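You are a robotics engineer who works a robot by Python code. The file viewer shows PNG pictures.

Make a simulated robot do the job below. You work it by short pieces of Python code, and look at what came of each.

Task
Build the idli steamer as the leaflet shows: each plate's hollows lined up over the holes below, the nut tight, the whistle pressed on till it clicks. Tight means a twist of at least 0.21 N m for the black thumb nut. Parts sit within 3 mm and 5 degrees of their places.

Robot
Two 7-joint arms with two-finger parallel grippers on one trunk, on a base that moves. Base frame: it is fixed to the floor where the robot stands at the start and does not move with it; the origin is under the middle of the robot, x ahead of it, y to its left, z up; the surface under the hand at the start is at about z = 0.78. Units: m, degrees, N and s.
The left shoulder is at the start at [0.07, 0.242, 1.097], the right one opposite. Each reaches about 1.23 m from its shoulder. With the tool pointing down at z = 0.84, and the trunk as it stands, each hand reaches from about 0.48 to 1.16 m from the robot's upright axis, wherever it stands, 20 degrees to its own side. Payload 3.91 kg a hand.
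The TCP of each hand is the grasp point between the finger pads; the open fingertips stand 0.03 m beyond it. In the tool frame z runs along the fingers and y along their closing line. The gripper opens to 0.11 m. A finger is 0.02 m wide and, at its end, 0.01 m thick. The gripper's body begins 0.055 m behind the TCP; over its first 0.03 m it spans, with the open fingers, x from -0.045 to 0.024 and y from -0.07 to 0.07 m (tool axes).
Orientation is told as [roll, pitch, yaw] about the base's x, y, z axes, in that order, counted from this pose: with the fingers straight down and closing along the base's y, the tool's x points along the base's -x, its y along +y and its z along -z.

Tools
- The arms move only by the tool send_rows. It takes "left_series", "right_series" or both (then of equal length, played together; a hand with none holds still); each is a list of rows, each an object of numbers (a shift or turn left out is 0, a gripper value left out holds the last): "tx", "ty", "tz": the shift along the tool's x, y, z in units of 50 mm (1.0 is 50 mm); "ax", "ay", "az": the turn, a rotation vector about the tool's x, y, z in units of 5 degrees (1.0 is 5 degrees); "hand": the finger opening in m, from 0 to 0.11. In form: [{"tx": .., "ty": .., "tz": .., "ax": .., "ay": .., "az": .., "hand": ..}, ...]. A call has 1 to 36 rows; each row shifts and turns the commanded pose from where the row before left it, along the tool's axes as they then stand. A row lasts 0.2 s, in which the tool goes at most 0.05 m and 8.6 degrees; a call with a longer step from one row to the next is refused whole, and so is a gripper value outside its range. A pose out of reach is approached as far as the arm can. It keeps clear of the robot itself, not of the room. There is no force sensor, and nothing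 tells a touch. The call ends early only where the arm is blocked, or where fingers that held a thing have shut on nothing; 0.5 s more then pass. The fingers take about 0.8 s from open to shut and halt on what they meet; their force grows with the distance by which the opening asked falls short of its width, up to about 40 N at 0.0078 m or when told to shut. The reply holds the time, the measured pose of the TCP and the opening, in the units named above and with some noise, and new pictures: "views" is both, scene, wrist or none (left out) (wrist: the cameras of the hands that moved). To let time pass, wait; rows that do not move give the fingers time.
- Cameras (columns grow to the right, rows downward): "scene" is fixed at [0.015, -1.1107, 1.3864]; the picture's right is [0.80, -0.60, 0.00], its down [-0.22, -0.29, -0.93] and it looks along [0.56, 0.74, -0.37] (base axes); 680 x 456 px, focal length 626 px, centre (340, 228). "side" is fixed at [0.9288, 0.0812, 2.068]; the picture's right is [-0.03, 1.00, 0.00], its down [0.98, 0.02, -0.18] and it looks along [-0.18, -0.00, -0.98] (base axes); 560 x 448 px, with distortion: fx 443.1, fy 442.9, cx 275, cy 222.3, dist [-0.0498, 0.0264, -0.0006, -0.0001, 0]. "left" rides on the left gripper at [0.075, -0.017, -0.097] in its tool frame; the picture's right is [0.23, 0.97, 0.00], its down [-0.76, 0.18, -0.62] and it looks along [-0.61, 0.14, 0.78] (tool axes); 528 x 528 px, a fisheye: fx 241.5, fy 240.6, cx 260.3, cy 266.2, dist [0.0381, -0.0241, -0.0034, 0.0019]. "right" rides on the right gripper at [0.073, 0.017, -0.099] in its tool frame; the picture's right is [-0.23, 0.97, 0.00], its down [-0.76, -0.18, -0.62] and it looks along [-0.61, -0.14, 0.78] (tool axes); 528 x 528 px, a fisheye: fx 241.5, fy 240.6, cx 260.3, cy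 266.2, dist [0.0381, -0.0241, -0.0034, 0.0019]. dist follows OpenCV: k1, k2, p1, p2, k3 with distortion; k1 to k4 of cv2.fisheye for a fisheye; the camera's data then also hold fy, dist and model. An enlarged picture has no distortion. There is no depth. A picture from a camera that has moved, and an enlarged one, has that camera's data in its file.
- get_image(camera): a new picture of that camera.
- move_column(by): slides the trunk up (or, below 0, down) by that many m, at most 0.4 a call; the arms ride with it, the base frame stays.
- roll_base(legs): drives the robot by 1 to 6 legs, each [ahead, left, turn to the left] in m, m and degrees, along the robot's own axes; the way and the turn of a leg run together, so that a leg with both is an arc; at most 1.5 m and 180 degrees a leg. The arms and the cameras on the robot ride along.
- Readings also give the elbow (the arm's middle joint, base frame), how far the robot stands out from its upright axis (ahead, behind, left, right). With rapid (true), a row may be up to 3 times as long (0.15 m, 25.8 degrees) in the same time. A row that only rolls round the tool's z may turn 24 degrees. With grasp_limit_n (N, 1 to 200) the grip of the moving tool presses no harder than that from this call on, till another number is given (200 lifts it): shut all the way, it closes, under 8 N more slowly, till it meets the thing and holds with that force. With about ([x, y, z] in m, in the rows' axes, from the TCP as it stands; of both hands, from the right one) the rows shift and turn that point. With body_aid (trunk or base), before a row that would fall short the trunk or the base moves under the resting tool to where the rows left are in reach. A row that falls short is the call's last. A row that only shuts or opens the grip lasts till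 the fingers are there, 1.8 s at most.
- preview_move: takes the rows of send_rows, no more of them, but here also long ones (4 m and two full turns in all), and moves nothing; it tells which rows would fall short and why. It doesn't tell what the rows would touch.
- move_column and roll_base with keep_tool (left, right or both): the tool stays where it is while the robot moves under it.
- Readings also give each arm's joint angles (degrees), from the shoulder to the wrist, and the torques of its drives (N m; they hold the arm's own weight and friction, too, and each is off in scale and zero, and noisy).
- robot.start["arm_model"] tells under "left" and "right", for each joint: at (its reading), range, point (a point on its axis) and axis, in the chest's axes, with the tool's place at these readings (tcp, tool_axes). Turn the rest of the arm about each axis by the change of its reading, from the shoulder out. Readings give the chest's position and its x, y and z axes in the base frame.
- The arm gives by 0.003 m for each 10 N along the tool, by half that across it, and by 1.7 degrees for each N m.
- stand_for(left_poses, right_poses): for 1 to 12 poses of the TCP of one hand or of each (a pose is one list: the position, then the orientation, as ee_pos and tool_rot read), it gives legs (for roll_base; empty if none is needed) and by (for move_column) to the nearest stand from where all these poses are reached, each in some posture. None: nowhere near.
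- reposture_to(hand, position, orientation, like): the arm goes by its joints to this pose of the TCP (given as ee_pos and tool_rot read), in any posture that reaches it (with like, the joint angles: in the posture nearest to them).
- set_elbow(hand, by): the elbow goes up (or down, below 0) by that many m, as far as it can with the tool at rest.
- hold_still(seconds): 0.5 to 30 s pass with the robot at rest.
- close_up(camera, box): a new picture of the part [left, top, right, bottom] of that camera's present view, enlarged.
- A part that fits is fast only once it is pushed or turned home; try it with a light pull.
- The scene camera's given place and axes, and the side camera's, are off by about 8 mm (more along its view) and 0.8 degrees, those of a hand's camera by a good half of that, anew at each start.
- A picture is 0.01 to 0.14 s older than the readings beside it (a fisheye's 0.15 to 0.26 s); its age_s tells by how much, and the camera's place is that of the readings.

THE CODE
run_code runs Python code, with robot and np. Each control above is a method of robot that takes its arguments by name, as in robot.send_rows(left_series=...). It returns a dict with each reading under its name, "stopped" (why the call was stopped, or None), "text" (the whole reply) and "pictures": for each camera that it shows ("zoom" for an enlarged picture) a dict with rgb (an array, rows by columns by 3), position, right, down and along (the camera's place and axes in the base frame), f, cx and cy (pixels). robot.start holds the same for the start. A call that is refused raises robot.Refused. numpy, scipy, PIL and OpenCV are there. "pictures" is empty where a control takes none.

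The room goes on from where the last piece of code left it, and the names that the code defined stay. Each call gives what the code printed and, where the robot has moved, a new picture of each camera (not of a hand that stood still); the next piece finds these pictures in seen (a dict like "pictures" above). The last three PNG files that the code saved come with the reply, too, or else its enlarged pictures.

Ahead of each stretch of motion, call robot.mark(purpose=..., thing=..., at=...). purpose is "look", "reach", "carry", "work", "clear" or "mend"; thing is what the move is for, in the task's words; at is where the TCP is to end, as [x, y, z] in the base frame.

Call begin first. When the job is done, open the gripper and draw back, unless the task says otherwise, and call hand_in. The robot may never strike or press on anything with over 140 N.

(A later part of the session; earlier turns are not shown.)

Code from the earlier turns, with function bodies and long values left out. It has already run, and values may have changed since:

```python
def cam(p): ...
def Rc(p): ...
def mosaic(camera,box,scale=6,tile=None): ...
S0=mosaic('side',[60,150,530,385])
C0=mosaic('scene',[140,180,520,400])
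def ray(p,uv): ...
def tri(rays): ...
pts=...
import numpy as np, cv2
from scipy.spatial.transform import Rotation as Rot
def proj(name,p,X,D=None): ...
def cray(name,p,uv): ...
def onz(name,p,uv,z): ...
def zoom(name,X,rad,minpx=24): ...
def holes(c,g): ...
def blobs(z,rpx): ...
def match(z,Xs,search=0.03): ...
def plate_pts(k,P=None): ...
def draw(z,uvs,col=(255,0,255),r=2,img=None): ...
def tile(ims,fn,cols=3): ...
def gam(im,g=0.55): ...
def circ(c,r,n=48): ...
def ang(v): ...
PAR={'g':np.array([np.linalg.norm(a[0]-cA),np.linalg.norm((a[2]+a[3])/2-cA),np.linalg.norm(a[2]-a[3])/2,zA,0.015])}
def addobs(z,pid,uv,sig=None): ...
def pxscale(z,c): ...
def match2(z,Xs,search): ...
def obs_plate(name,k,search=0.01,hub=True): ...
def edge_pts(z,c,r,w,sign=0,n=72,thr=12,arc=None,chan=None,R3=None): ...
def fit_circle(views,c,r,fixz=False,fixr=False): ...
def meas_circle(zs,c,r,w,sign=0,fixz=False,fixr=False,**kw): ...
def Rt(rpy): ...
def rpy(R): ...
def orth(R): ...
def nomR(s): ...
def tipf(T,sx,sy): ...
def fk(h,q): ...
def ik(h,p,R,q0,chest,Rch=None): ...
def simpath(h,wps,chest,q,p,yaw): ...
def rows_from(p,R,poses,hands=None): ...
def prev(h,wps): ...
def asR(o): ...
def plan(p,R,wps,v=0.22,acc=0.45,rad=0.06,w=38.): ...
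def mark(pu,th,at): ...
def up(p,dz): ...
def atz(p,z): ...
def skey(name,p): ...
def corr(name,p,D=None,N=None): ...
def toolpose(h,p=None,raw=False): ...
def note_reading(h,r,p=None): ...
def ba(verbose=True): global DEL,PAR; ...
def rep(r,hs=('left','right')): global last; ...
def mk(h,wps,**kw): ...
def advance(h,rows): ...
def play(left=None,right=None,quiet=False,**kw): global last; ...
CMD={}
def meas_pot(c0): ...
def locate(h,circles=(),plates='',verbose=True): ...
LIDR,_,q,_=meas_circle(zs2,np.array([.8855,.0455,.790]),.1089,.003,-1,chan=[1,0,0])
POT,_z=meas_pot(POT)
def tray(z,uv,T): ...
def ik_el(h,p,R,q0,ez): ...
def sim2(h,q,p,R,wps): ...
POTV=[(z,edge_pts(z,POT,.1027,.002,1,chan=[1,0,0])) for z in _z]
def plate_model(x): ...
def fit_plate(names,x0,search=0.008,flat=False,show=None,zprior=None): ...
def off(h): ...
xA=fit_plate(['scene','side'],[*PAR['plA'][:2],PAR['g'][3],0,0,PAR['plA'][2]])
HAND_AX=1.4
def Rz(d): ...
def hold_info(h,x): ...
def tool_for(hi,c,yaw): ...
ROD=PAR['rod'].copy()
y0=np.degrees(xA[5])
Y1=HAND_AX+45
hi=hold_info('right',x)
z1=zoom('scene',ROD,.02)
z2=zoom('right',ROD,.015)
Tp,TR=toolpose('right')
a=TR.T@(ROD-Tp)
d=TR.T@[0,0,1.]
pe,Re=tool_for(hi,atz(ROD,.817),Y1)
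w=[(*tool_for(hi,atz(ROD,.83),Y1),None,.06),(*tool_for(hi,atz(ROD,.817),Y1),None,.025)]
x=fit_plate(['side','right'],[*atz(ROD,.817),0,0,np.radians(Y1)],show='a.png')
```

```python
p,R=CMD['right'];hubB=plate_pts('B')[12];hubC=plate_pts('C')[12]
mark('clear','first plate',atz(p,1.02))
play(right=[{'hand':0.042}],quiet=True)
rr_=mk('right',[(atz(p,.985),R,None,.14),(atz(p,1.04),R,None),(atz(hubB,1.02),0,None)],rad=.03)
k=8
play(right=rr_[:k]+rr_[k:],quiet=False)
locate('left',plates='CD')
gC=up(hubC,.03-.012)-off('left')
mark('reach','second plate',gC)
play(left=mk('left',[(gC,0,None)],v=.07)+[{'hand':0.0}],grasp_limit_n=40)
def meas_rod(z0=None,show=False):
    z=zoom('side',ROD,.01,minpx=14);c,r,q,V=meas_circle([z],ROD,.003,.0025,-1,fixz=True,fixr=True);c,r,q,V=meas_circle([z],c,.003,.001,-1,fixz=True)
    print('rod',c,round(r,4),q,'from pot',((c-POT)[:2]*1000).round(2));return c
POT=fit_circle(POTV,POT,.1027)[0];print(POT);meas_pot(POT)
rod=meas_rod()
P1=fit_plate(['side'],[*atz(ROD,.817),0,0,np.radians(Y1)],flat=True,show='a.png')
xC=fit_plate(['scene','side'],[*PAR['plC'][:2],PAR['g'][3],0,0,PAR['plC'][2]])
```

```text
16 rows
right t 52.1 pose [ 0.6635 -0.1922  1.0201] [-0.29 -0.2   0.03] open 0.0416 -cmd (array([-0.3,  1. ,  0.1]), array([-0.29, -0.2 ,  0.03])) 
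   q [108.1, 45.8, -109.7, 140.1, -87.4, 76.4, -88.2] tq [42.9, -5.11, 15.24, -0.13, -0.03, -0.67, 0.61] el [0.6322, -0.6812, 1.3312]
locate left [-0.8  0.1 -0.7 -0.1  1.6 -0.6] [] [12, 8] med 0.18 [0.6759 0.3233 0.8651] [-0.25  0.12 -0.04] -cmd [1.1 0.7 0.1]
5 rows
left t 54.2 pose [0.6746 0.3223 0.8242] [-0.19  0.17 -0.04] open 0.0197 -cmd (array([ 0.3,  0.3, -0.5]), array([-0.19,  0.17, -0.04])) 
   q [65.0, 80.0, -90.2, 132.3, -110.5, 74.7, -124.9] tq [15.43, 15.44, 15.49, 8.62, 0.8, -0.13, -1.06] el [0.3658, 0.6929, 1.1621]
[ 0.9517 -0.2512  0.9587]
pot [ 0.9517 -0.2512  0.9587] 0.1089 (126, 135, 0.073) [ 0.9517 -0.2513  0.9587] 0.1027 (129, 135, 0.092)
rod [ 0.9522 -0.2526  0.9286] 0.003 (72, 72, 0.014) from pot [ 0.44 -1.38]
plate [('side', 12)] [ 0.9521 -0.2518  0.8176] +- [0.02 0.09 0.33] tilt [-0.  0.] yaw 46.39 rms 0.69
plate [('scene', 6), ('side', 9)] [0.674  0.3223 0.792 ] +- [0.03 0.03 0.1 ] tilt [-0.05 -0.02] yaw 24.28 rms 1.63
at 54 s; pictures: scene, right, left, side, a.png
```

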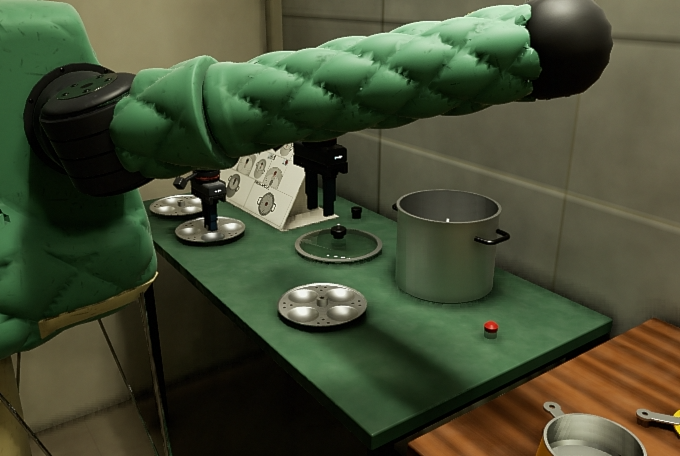

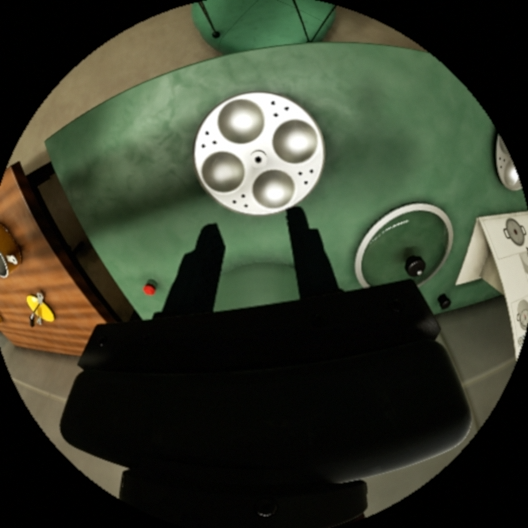

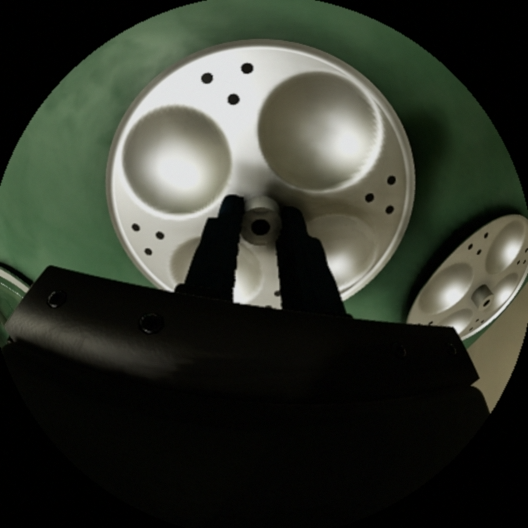

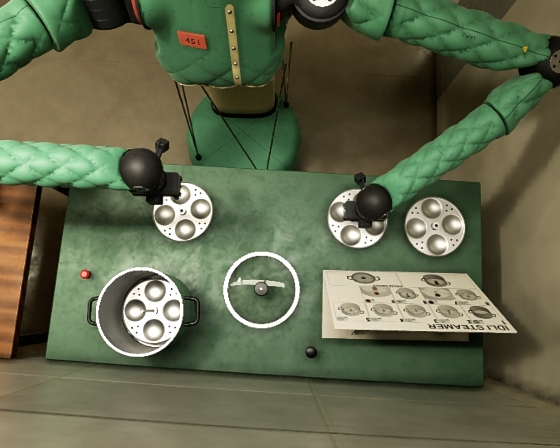

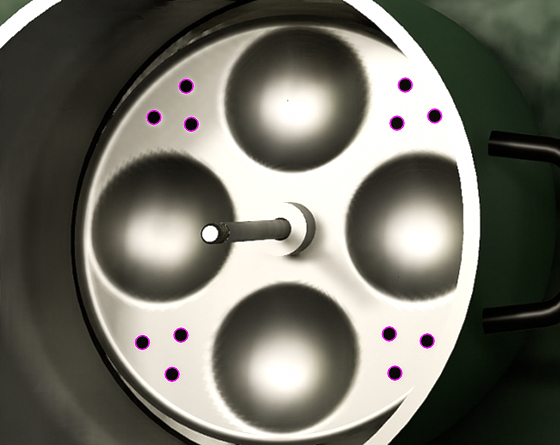

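```python
ROD=rod.copy();Y2=np.degrees(P1[5])-45
hi=hold_info('left',xC);y0=np.degrees(xC[5])
mark('carry','second plate',tool_for(hi,atz(ROD,.8455),Y2)[0])
w=[(*tool_for(hi,atz(xC,.88),y0-1),None),(*tool_for(hi,[.78,.13,1.0],y0-10),None),(*tool_for(hi,atz(ROD,1.01),Y2),None),(*tool_for(hi,atz(ROD,.949),Y2),None,.08)]
play(left=mk('left',w,v=.21,acc=.35))
x=fit_plate(['scene','side'],[*atz(ROD,.949),0,0,np.radians(Y2)],show='a.png');print((x[:3]-ROD)*1000)
xh=fit_plate(['left'],[*atz(ROD,.949),0,0,np.radians(Y2)])
```

```text
25 rows
left t 60.3 pose [ 0.9529 -0.253   0.982 ] [ -0.27  -0.06 -22.72] open 0.0197 -cmd (array([0.6, 0.1, 0.3]), array([-0.33, -0.08,  0.18])) 
   q [84.2, 10.2, -86.2, 86.3, -96.3, 91.8, -126.8] tq [42.43, -8.0, 21.78, 4.17, 0.6, 0.01, -1.2] el [0.7812, 0.2265, 1.1649]
plate [('scene', 12), ('side', 5)] [ 0.9513 -0.2528  0.95  ] +- [0.03 0.02 0.02] tilt [-0.22 -0.2 ] yaw 1.61 rms 1.5
[-0.9059 -0.1648 21.4411]
plate [('left', 8)] [ 0.9529 -0.2527  0.949 ] +- [0.02 0.03 0.04] tilt [-0.22 -0.12] yaw 1.61 rms 0.67
at 60 s; pictures: scene, left, side, a.png
```

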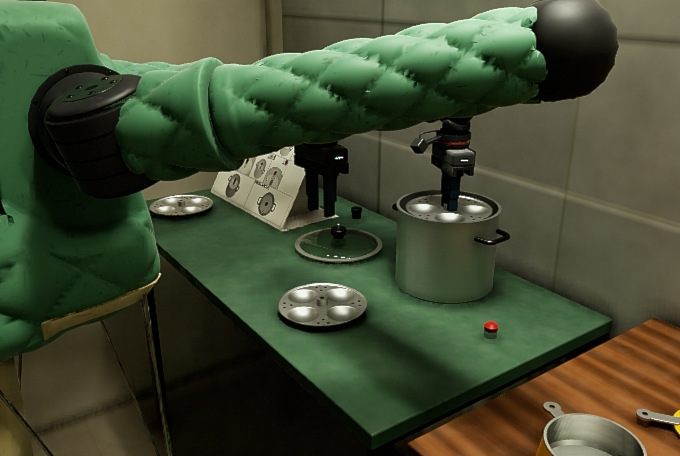

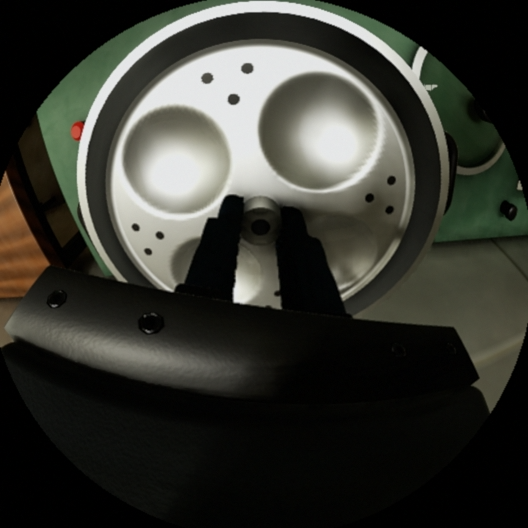

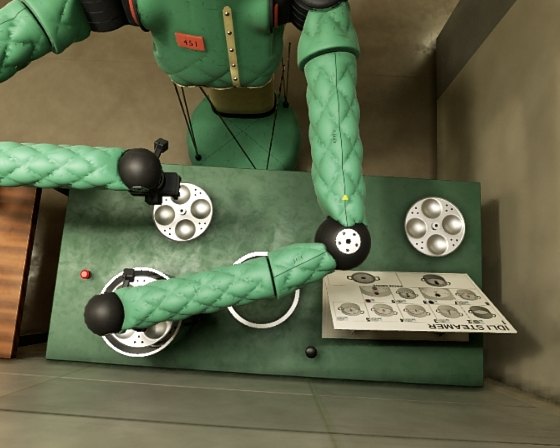

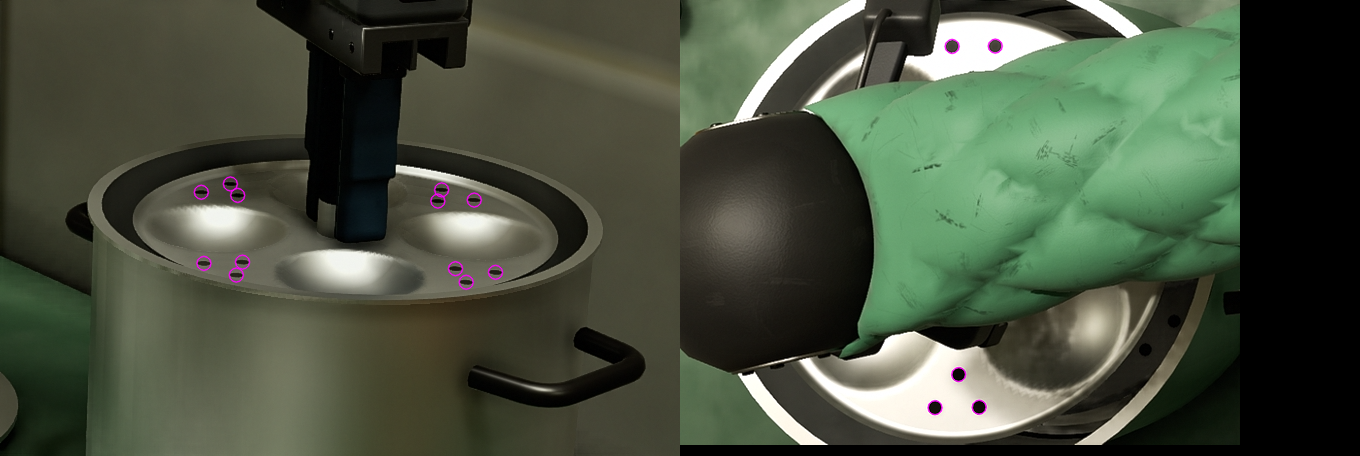

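```python
def thread_on(h,x,Y,zf):
    hi=hold_info(h,x);zc=max(zf,.925)
    Tp,TR=toolpose(h);xh=fit_plate([h],x);h0=TR.T@(xh[:3]-Tp)
    w=[(*tool_for(hi,atz(ROD,.945),Y),None,.02),(*tool_for(hi,atz(ROD,.932),Y),None,.025)]
    play(**{h:mk(h,w)})
    xh=fit_plate([h],[*atz(ROD,.932),0,0,np.radians(Y)]);Tp,TR=toolpose(h);slip=TR.T@(xh[:3]-Tp)-h0
    xs=fit_plate(['scene','side'],[*atz(ROD,.932),0,0,np.radians(Y)])
    print('slip',slip*1000)
    assert abs(xs[2]-.932)<.0015 and np.abs(slip).max()<.001 and np.abs(xs[3:5]).max()<.02
    w=[(*tool_for(hi,atz(ROD,zf+.01),Y),None,.07),(*tool_for(hi,atz(ROD,zf-.0003),Y),None,.025)]
    play(**{h:mk(h,w)})
    return fit_plate([h],[*atz(ROD,zf),0,0,np.radians(Y)]),fit_plate(['side'],[*atz(ROD,zf),0,0,np.radians(Y)],flat=True,show='a.png')
_=thread_on('left',x,Y2,P1[2]+.028)
```

```text
plate [('left', 8)] [ 0.9529 -0.2527  0.949 ] +- [0.02 0.03 0.04] tilt [-0.2  -0.24] yaw 1.61 rms 1.05
5 rows
left t 61.8 pose [ 0.9533 -0.2529  0.9645] [  0.16   0.29 -23.02] open 0.0197 -cmd (array([-0.1,  0.1,  0.9]), array([-0.02, -0.  ,  0.1 ])) 
   q [83.4, 9.9, -87.0, 85.8, -97.0, 91.3, -127.3] tq [42.05, -7.72, 22.24, 5.23, 0.33, -0.15, -1.13] el [0.7819, 0.2238, 1.1591]
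plate [('left', 8)] [ 0.9532 -0.2524  0.9315] +- [0.02 0.03 0.05] tilt [ 0.29 -0.  ] yaw 1.29 rms 2.67
plate [('scene', 6), ('side', 5)] [ 0.9518 -0.253   0.9325] +- [0.04 0.05 0.16] tilt [ 0.28 -0.02] yaw 1.27 rms 1.61
slip [-0.0044 -0.0324  0.0907]
9 rows
left t 63.8 pose [ 0.9541 -0.253   0.8784] [  0.15   0.29 -22.97] open 0.0197 -cmd (array([0.8, 0. , 1.5]), array([-0.03, -0.  ,  0.15])) 
   q [79.0, 9.6, -90.4, 83.8, -100.8, 86.6, -128.3] tq [41.76, -8.44, 20.94, 5.83, 0.44, -0.14, -1.11] el [0.7774, 0.222, 1.1126]
plate [('left', 7)] [ 0.954  -0.2525  0.8455] +- [0.02 0.03 0.04] tilt [ 0.29 -0.07] yaw 1.31 rms 1.6
plate [('side', 5)] [ 0.9524 -0.252   0.8464] +- [0.03 0.11 0.39] tilt [0. 0.] yaw 1.28 rms 0.16
at 64 s; pictures: scene, left, side, a.png
```

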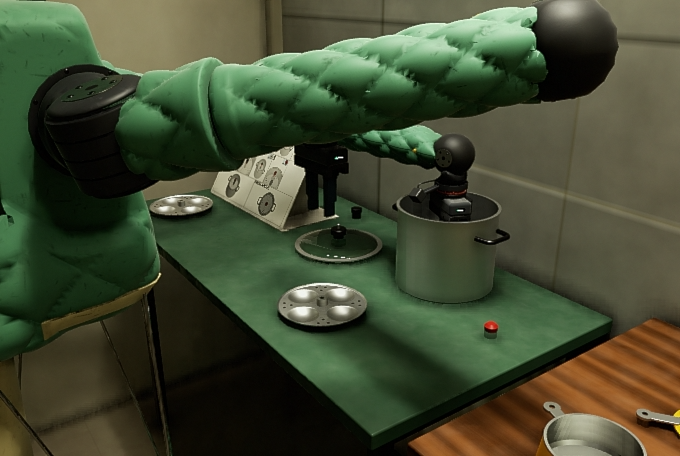

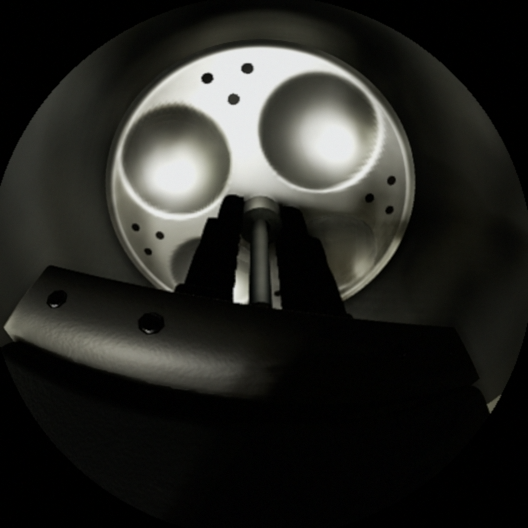

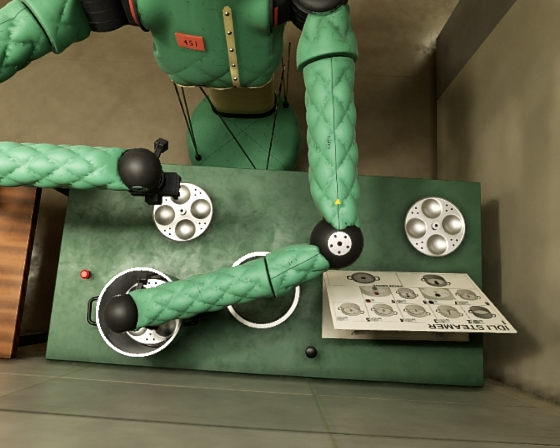

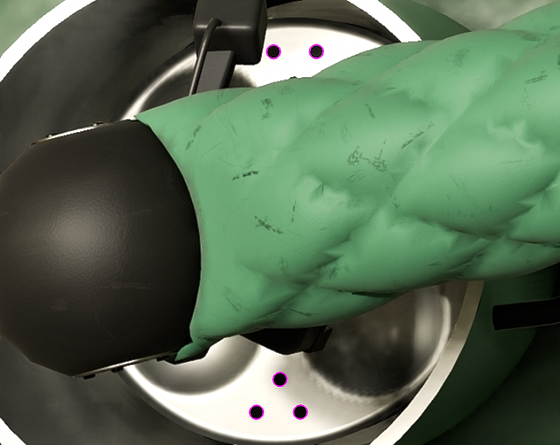

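```python
p,R=CMD['left'];hubD=plate_pts('D')[12];hubB=plate_pts('B')[12]
mark('clear','second plate',atz(p,1.03))
play(left=[{'hand':0.042}],quiet=True)
YD=17.6
mark('reach','third and fourth plate',up(hubB,.018))
l=mk('left',[(atz(p,.985),R,None,.15),(atz(p,1.04),R,None),([.72,.2,.99],5,None),(atz(hubD,.91),YD,None),(atz(hubD,.86),YD,None)],rad=.04)
r_=mk('right',[(atz(hubB,.86),0,None)])
play(left=l,right=[{'tx':0.}]*(len(l)-len(r_))+r_)
ROD=meas_rod()
P2=fit_plate(['side'],[*atz(ROD,.8456),0,0,np.radians(Y2)],flat=True,show='a.png')
locate('right',plates='B');locate('left',plates='D')
```

```text
28 rows
left t 71.1 pose [0.6942 0.5491 0.8604] [-0.04 -0.03 17.8 ] open 0.0418 -cmd (array([-0. , -1.2,  0.4]), array([-0.04, -0.03,  0.2 ])) 
   q [66.4, 94.5, -86.7, 117.7, -98.3, 71.0, -137.6] tq [10.62, 19.07, 18.73, 3.21, 0.44, 0.0, -0.95] el [0.2433, 0.7067, 1.2181]
right t 71.1 pose [ 0.6627 -0.1925  0.8591] [-0.1  -0.1   0.15] open 0.0416 -cmd (array([-1.2,  0.7, -0.9]), array([-0.1 , -0.1 ,  0.15])) 
   q [95.3, 42.8, -119.3, 136.3, -106.9, 69.7, -84.5] tq [45.36, -1.37, 14.55, 4.22, -0.08, -0.73, 0.61] el [0.6674, -0.6606, 1.2364]
rod [ 0.9521 -0.2526  0.9286] 0.003 (72, 72, 0.019) from pot [ 0.38 -1.35]
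plate [('side', 12)] [ 0.952  -0.2518  0.8458] +- [0.02 0.09 0.31] tilt [-0.  0.] yaw 1.27 rms 0.44
locate right [ 0.7 -1.   1.4 -0.1 -0.1 -2. ] [] [12] med 0.16 [ 0.6627 -0.1925  0.8601] [-0.11 -0.1   0.09] -cmd [-1.1  0.7  0.1]
locate left [-0.8  1.3 -0.4  1.1  1.5 -1.9] [] [10] med 0.1 [0.6935 0.5506 0.86  ] [-0.    0.01 17.78] -cmd [-0.7  0.3 -0. ]
at 71 s; pictures: scene, right, left, side, a.png
```

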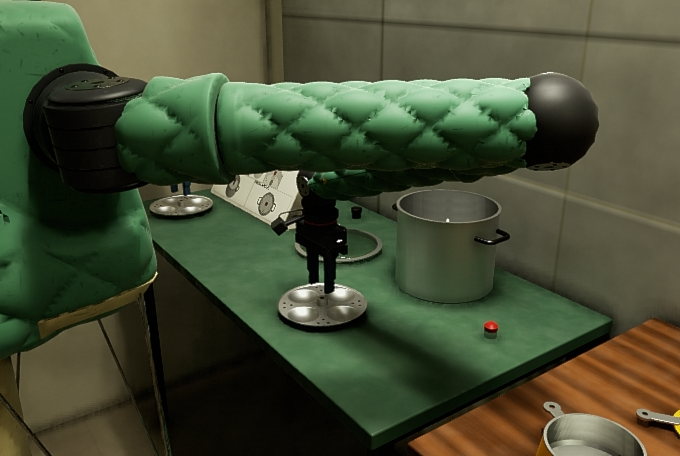

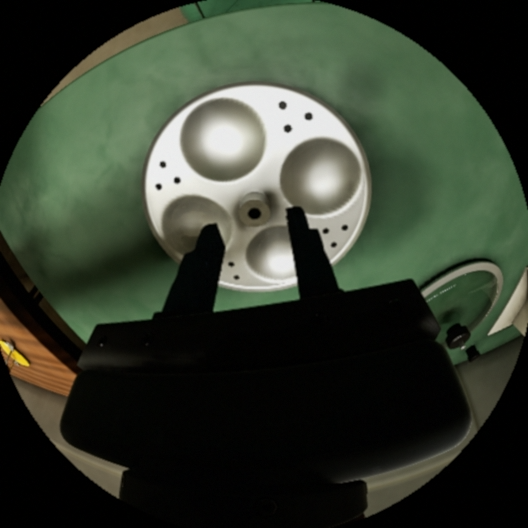

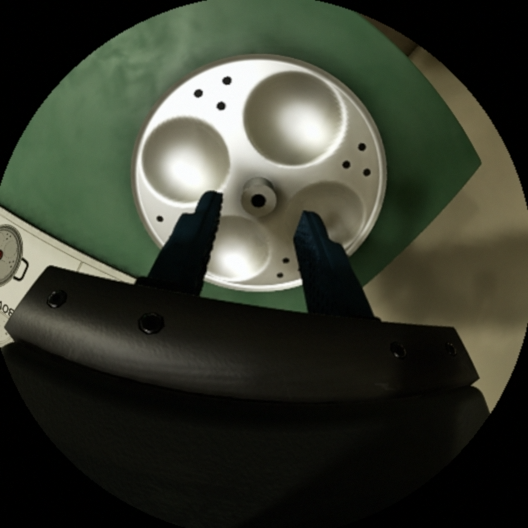

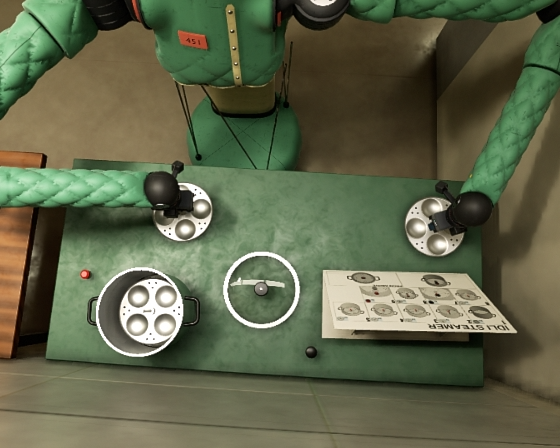

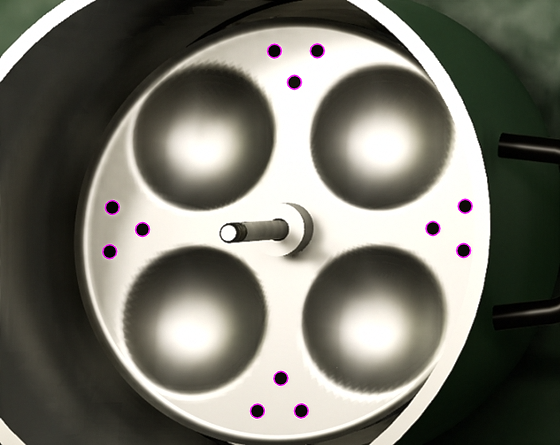

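```python
gB=up(hubB,.018)-off('right');gD=up(hubD,.018)-off('left')
play(left=mk('left',[(gD,YD,None)],v=.07)+[{'hand':0.0}],right=mk('right',[(gB,0,None)],v=.07)+[{'hand':0.0}],grasp_limit_n=40)
assert .017<last['right_opening']<.023
xB=fit_plate(['scene','side'],[*PAR['plB'][:2],PAR['g'][3],0,0,PAR['plB'][2]])
xD=fit_plate(['scene','side'],[*PAR['plD'][:2],PAR['g'][3],0,0,PAR['plD'][2]])
Y3=np.degrees(P2[5])+45.05
hi=hold_info('right',xB);y0=np.degrees(xB[5])
mark('carry','third plate',tool_for(hi,atz(ROD,.8737),Y3)[0])
w=[(*tool_for(hi,atz(xB,.88),y0-1),None),(*tool_for(hi,[.70,-.2,1.005],y0-4),None),(*tool_for(hi,atz(ROD,1.01),Y3),None),(*tool_for(hi,atz(ROD,.949),Y3),None,.08)]
play(right=mk('right',w,v=.21,acc=.35))
x=fit_plate(['scene','side'],[*atz(ROD,.949),0,0,np.radians(Y3)],show='a.png');print((x[:3]-ROD)*1000)
```

```text
5 rows
left t 73.2 pose [0.6948 0.5498 0.8247] [-0.13  0.18 17.74] open 0.0208 -cmd (array([-0.2, -0.1, -0. ]), array([-0.13,  0.18,  0.14])) 
   q [64.0, 93.1, -88.0, 116.1, -99.9, 67.7, -137.2] tq [12.21, 21.69, 18.09, 4.33, 0.48, 0.04, -1.14] el [0.2584, 0.7089, 1.2133]
right t 73.2 pose [ 0.6645 -0.1939  0.8235] [-0.19 -0.01  0.04] open 0.0208 -cmd (array([-0.5, -0.1, -1.2]), array([-0.19, -0.01,  0.04])) 
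   q [92.1, 42.1, -120.5, 134.5, -110.5, 68.6, -84.3] tq [46.14, 0.58, 15.59, 4.63, 0.11, -0.7, 0.52] el [0.671, -0.6568, 1.2138]
plate [('scene', 9), ('side', 9)] [ 0.6641 -0.1933  0.7919] +- [0.02 0.02 0.02] tilt [-0.02 -0.  ] yaw 56.07 rms 0.82
plate [('scene', 10), ('side', 9)] [0.6946 0.5497 0.792 ] +- [0.02 0.02 0.02] tilt [-0.    0.01] yaw 51.35 rms 0.7
18 rows
right t 77.3 pose [ 0.9521 -0.2525  0.9806] [-0.05  0.   -9.65] open 0.0208 -cmd (array([-0.9,  0.7, -1.1]), array([-0.08, -0.  ,  0.1 ])) 
   q [102.0, 42.2, -110.1, 103.8, -84.3, 76.0, -111.0] tq [57.54, -2.52, 20.67, -0.56, 0.01, -0.79, 0.65] el [0.6629, -0.6548, 1.2947]
plate [('scene', 9), ('side', 8)] [ 0.9517 -0.2529  0.9495] +- [0.03 0.02 0.03] tilt [0.05 0.05] yaw 46.34 rms 1.68
[-0.4327 -0.2683 20.9468]
at 77 s; pictures: scene, right, left, side, a.png
```

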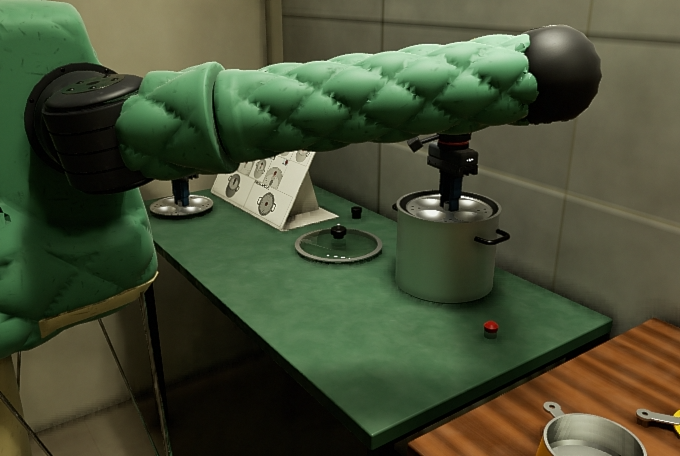

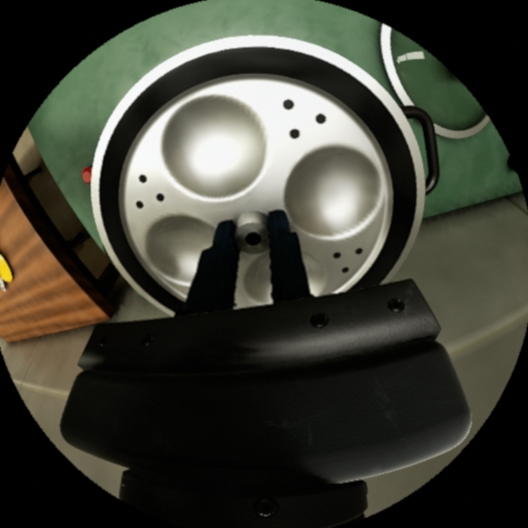

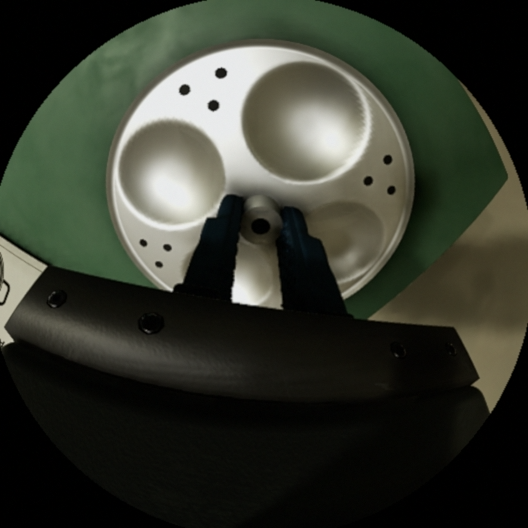

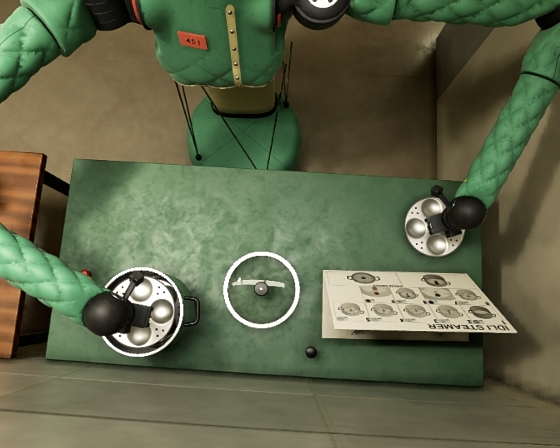

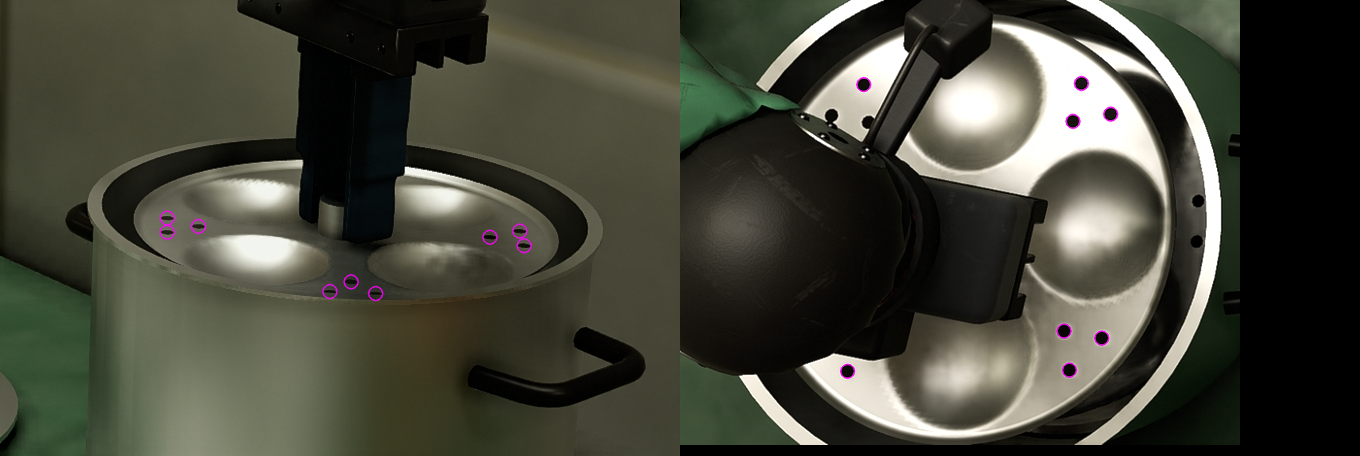

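```python
a,b=thread_on('right',x,Y3,P2[2]+.028)
assert abs(b[2]-(P2[2]+.028))<.002
p,R=CMD['right']
mark('clear','third plate',[.89,-.49,1.05])
play(right=[{'hand':0.042}],quiet=True)
play(right=mk('right',[(atz(p,.985),R,None,.15),(atz(p,1.04),R,None),([.89,-.49,1.05],0,0.056)],rad=.04))
ROD=meas_rod()
P3=fit_plate(['side'],[*atz(ROD,.8737),0,0,np.radians(Y3)],flat=True,show='a.png')
```

```text
plate [('right', 11)] [ 0.9519 -0.2526  0.9479] +- [0.02 0.02 0.04] tilt [ 0.18 -0.07] yaw 46.44 rms 9.73
4 rows
right t 78.4 pose [ 0.9529 -0.2537  0.9638] [-0.12  0.09 -9.68] open 0.0208 -cmd (array([-0.4, -0.8, -0.4]), array([-0.1 ,  0.15,  0.1 ])) 
   q [101.4, 41.8, -111.3, 103.5, -85.0, 74.5, -110.9] tq [58.94, -2.37, 20.66, 0.82, -0.09, -0.67, 0.7] el [0.6656, -0.6539, 1.2901]
plate [('right', 9)] [ 0.9528 -0.2539  0.9311] +- [0.02 0.02 0.04] tilt [0.06 0.01] yaw 46.42 rms 0.27
plate [('scene', 4), ('side', 8)] [ 0.9519 -0.253   0.9326] +- [0.03 0.02 0.03] tilt [ 0.13 -0.03] yaw 46.37 rms 1.02
slip [-0.0281 -0.0049  0.0077]
7 rows
right t 80.3 pose [ 0.9527 -0.2527  0.9058] [ 0.04  0.03 -9.67] open 0.0208 -cmd (array([-0.7,  0.2,  0.2]), array([0.06, 0.09, 0.11])) 
   q [97.8, 41.0, -113.0, 102.4, -88.2, 70.9, -110.5] tq [55.6, -2.25, 18.67, -0.81, -0.06, -0.49, 0.71] el [0.6766, -0.6464, 1.2637]
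plate [('right', 9)] [ 0.9525 -0.2527  0.8731] +- [0.02 0.02 0.04] tilt [ 0.19 -0.03] yaw 46.46 rms 0.16
plate [('side', 9)] [ 0.9523 -0.2531  0.8734] +- [0.02 0.09 0.31] tilt [-0. -0.] yaw 46.52 rms 0.32
12 rows
right t 83.6 pose [ 0.8894 -0.4882  1.0495] [ 0.08 -0.14 -0.23] open 0.0555 -cmd (array([-0.6,  1.8, -0.5]), array([ 0.08, -0.14, -0.23])) 
   q [109.9, 65.9, -111.4, 110.0, -83.8, 83.9, -137.6] tq [43.37, -13.64, 20.35, 0.35, -0.13, -0.62, 0.68] el [0.4885, -0.7964, 1.2895]
rod [ 0.9521 -0.2526  0.9286] 0.003 (72, 72, 0.017) from pot [ 0.35 -1.36]
plate [('side', 12)] [ 0.9522 -0.253   0.8738] +- [0.02 0.08 0.27] tilt [-0.  0.] yaw 46.54 rms 0.43
at 84 s; pictures: scene, right, side, a.png
```

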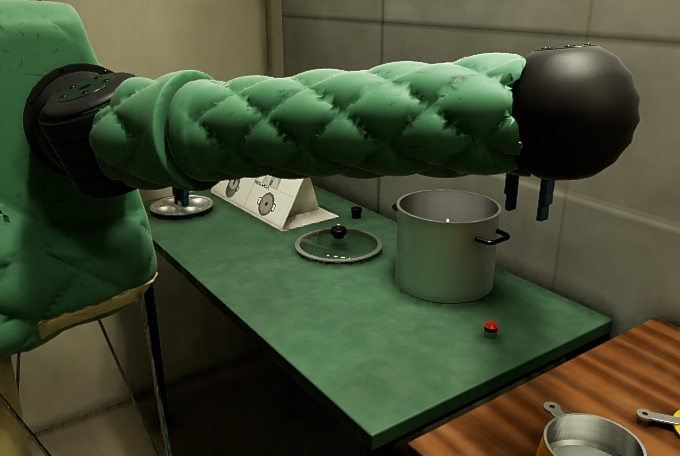

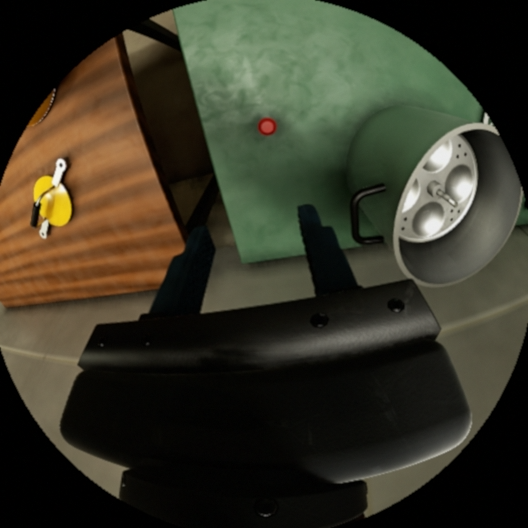

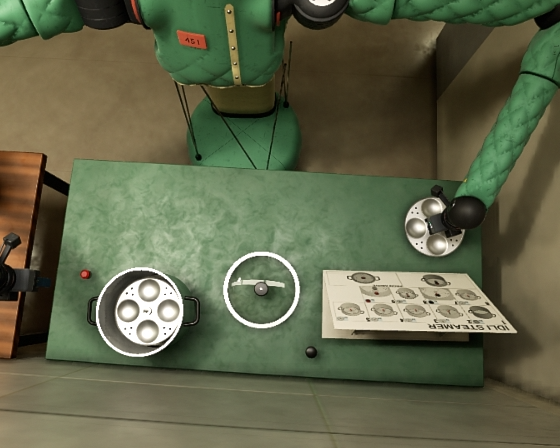

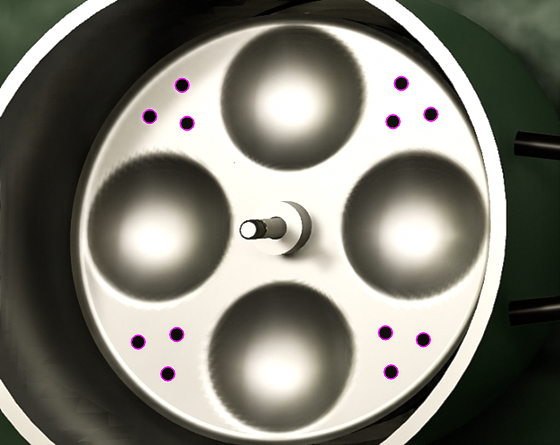

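```python
Y4=np.degrees(P3[5])-45+0.6
hi=hold_info('left',xD);y0=np.degrees(xD[5])
mark('carry','fourth plate',tool_for(hi,atz(ROD,.9018),Y4)[0])
w=[(*tool_for(hi,atz(xD,.87),y0-1),None),(*tool_for(hi,[.77,.16,1.0],y0-26),None),(*tool_for(hi,atz(ROD,1.01),Y4),None),(*tool_for(hi,atz(ROD,.949)+[.0006,0,0],Y4),None,.08)]
play(left=mk('left',w,v=.22,acc=.35))
x=fit_plate(['scene','side'],[*atz(ROD,.949),0,0,np.radians(Y4)],show='a.png');print((x[:3]-ROD)*1000)
```

```text
29 rows
left t 90.6 pose [ 0.9541 -0.2524  0.9818] [ -0.01   0.17 -31.47] open 0.0207 -cmd (array([ 1. ,  0.3, -0. ]), array([-0.01,  0.18,  0.14])) 
   q [84.3, 10.3, -86.3, 86.3, -96.2, 92.0, -135.7] tq [42.39, -7.48, 20.42, 3.96, 0.48, 0.01, -1.09] el [0.7827, 0.226, 1.1653]
plate [('scene', 12), ('side', 4)] [ 0.9521 -0.2513  0.9492] +- [0.02 0.02 0.02] tilt [ 0.09 -0.13] yaw 1.59 rms 1.23
[-0.0022  1.261  20.5741]
at 91 s; pictures: scene, left, side, a.png
```

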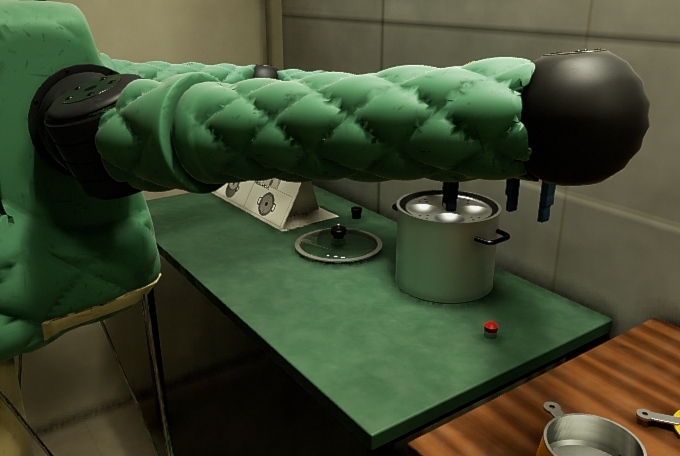

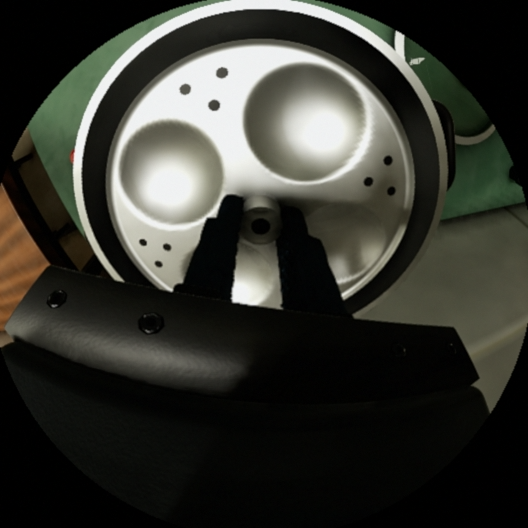

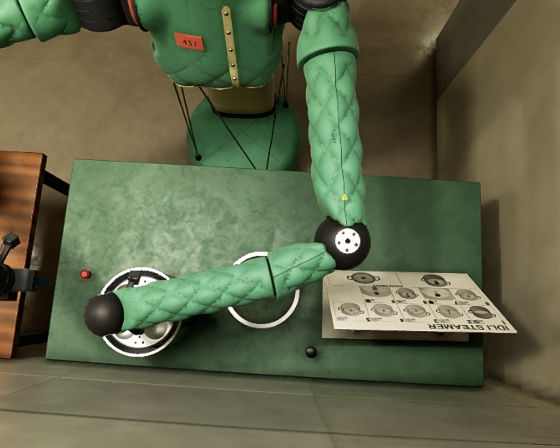

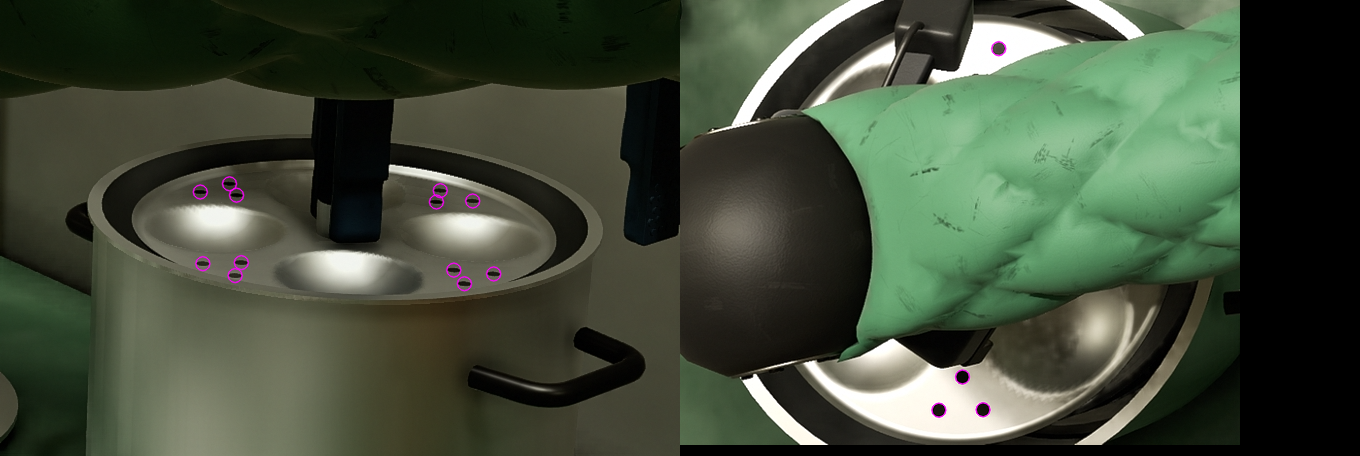

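```python
a,b=thread_on('left',x,Y4,P3[2]+.028)
assert abs(b[2]-(P3[2]+.028))<.002
p,R=CMD['left']
mark('clear','fourth plate',[.73,.16,1.0])
play(left=[{'hand':0.042}],quiet=True)
play(left=mk('left',[(atz(p,.985),R,None,.15),(atz(p,1.04),R,None),([.73,.16,1.0],0,0.066)],rad=.04))
ROD=meas_rod()
P4=fit_plate(['side','scene'],[*atz(ROD,.9018),0,0,np.radians(Y4)],flat=True)
n0=tri([cray('side',S0,pts['nut'][0]),cray('scene',C0,pts['nut'][1])])[0]
z1=zoom('side',n0,.025,minpx=16);z2=zoom('scene',up(n0,-.012),.025,minpx=16)
NUT,r,q,V=meas_circle([z1],atz(n0,.802),.016,.003,1,fixz=True,chan=[0,1,0]);print(NUT,r,q)
cs=np.vstack([circ(atz(NUT,.779),.013,24),circ(atz(NUT,.796),.016,24),circ(atz(NUT,.807),.016,24),atz(NUT,.811)])
tile([draw({'rgb':gam(z['rgb'])},proj(z['name'],z,cs),r=.6) for z in(z1,z2)],'a.png')
print(prev('right',[[.95,-.2,1.06,12],[1.05,.15,.98,28],[*NUT[:2],.82,28]]))
```

```text
plate [('left', 7)] [ 0.9539 -0.2518  0.9484] +- [0.03 0.03 0.06] tilt [0.02 0.06] yaw 1.61 rms 0.57
4 rows
left t 91.8 pose [ 0.9537 -0.2538  0.9643] [  0.07   0.22 -31.02] open 0.0207 -cmd (array([ 0.5,  0.1, -0.3]), array([0.22, 0.17, 0.03])) 
   q [83.4, 10.1, -87.0, 86.0, -97.0, 91.2, -135.3] tq [42.77, -9.27, 21.7, 4.21, 0.61, -0.06, -1.03] el [0.7834, 0.2266, 1.1571]
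plate [('left', 7)] [ 0.9535 -0.2532  0.931 ] +- [0.02 0.03 0.06] tilt [0.11 0.04] yaw 2.05 rms 0.48
plate [('scene', 6), ('side', 4)] [ 0.9515 -0.2522  0.9318] +- [0.04 0.05 0.16] tilt [ 0.28 -0.16] yaw 2.11 rms 1.02
slip [-0.0161 -0.0379 -0.0073]
5 rows
left t 93.3 pose [ 0.9544 -0.2531  0.9352] [  0.12   0.26 -31.02] open 0.0207 -cmd (array([1.2, 0.8, 1. ]), array([0.26, 0.21, 0.03])) 
   q [81.9, 10.0, -88.2, 85.3, -98.4, 89.6, -135.6] tq [42.3, -8.64, 21.39, 5.69, 0.48, 0.0, -1.05] el [0.78, 0.2226, 1.141]
plate [('left', 7)] [ 0.9542 -0.2525  0.9018] +- [0.02 0.03 0.06] tilt [0.17 0.04] yaw 2.03 rms 0.59
plate [('side', 4)] [ 0.9524 -0.253   0.9014] +- [0.04 0.14 0.47] tilt [ 0. -0.] yaw 2.08 rms 0.38
16 rows
left t 98.1 pose [0.7296 0.1602 1.0002] [-0.13  0.24  0.03] open 0.0658 -cmd (array([-0.4,  0.2,  0.2]), array([-0.13,  0.24,  0.03])) 
   q [80.5, 61.6, -82.4, 134.3, -93.9, 92.4, -107.5] tq [24.46, 0.21, 16.4, 3.08, 0.33, -0.04, -1.14] el [0.5352, 0.6259, 1.1748]
rod [ 0.9521 -0.2526  0.9286] 0.003 (72, 72, 0.016) from pot [ 0.35 -1.36]
plate [('side', 13)] [ 0.9518 -0.2526  0.9015] +- [0.02 0.08 0.26] tilt [-0.  0.] yaw 2.05 rms 1.57
[1.0575 0.1874 0.802 ] 0.016433136747388985 (54, 72, 0.152)
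every row is in reach
at 98 s; pictures: scene, left, side, a.png
```

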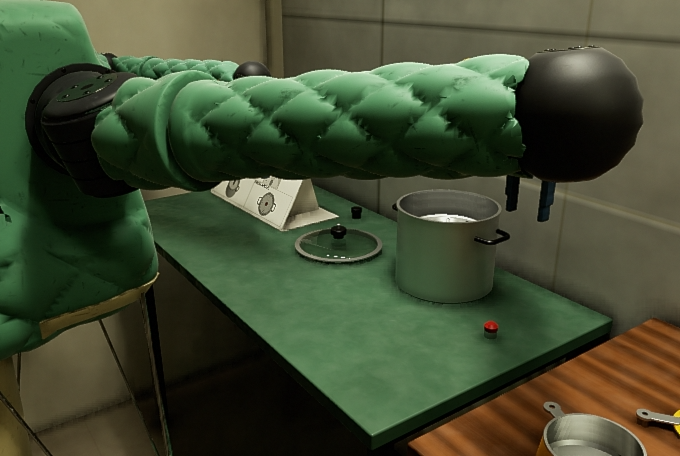

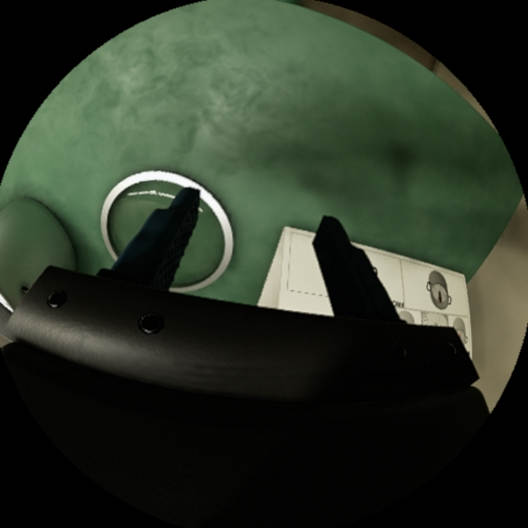

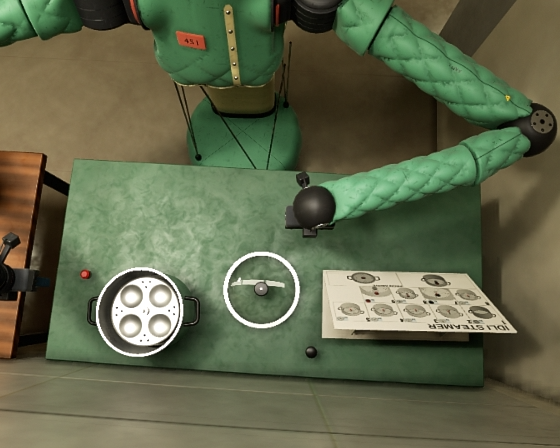

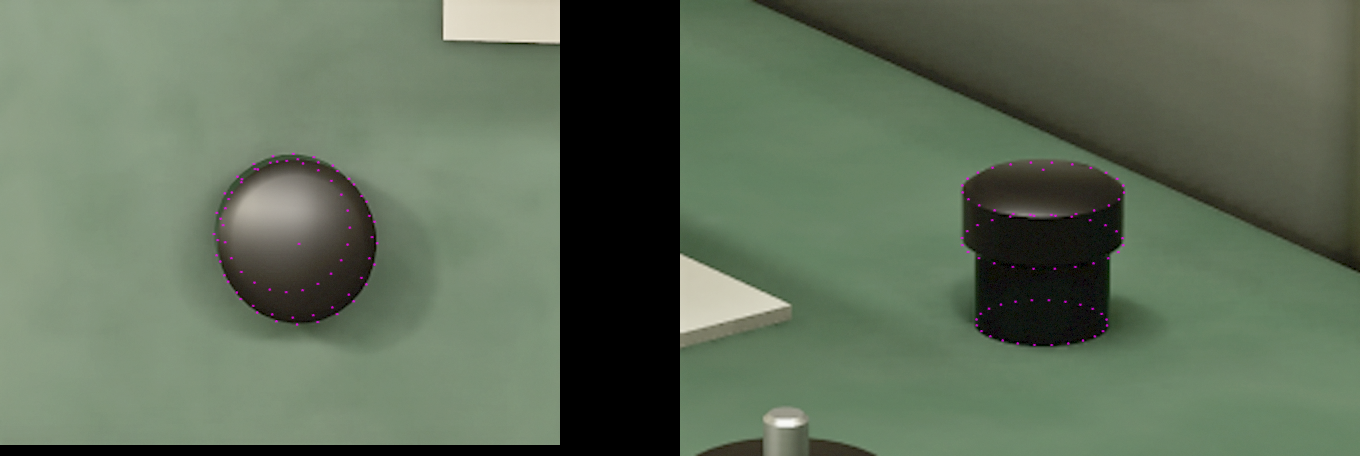

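```python
YN=30.
mark('reach','black thumb nut',atz(NUT,.818))
play(right=mk('right',[([.99,-.10,1.04],18,None),([1.058,.15,.92],YN,None),(atz(NUT,.885),YN,None,.12),(atz(NUT,.853),YN,None,.1)],rad=.05))
LIDR,_,q,_v=meas_circle([S0,C0],LIDR,.1089,.003,-1,chan=[1,0,0]);print(LIDR)
locate('right',[(LIDR,.109,-1,(-60,150))])
z1=zoom('right',atz(NUT,.8),.025);z2=zoom('scene',atz(NUT,.82),.05)
tile([draw({'rgb':gam(z['rgb'])},proj(z['name'],z,cs),r=.6) for z in(z1,z2)],'a.png')
```

```text
22 rows
right t 103.0 pose [1.0579 0.1876 0.8516] [-0.19  0.16 30.04] open 0.0555 -cmd (array([ 0.4,  0.1, -1.4]), array([-0.19,  0.16,  0.04])) 
   q [87.0, -6.7, -106.8, 54.5, -83.2, 74.6, -149.3] tq [66.92, -2.18, 15.62, -0.04, -0.15, -0.81, 0.56] el [0.7794, -0.2215, 1.1787]
[0.8862 0.0453 0.7897]
locate right [ 0.4 -1.   1.2 -0.2  1.4 -0.2] [20] [] med 0.13 [1.058  0.1864 0.8522] [-0.26  0.19 30.06] -cmd [ 0.5 -1.  -0.8]
at 103 s; pictures: scene, right, side, a.png
```

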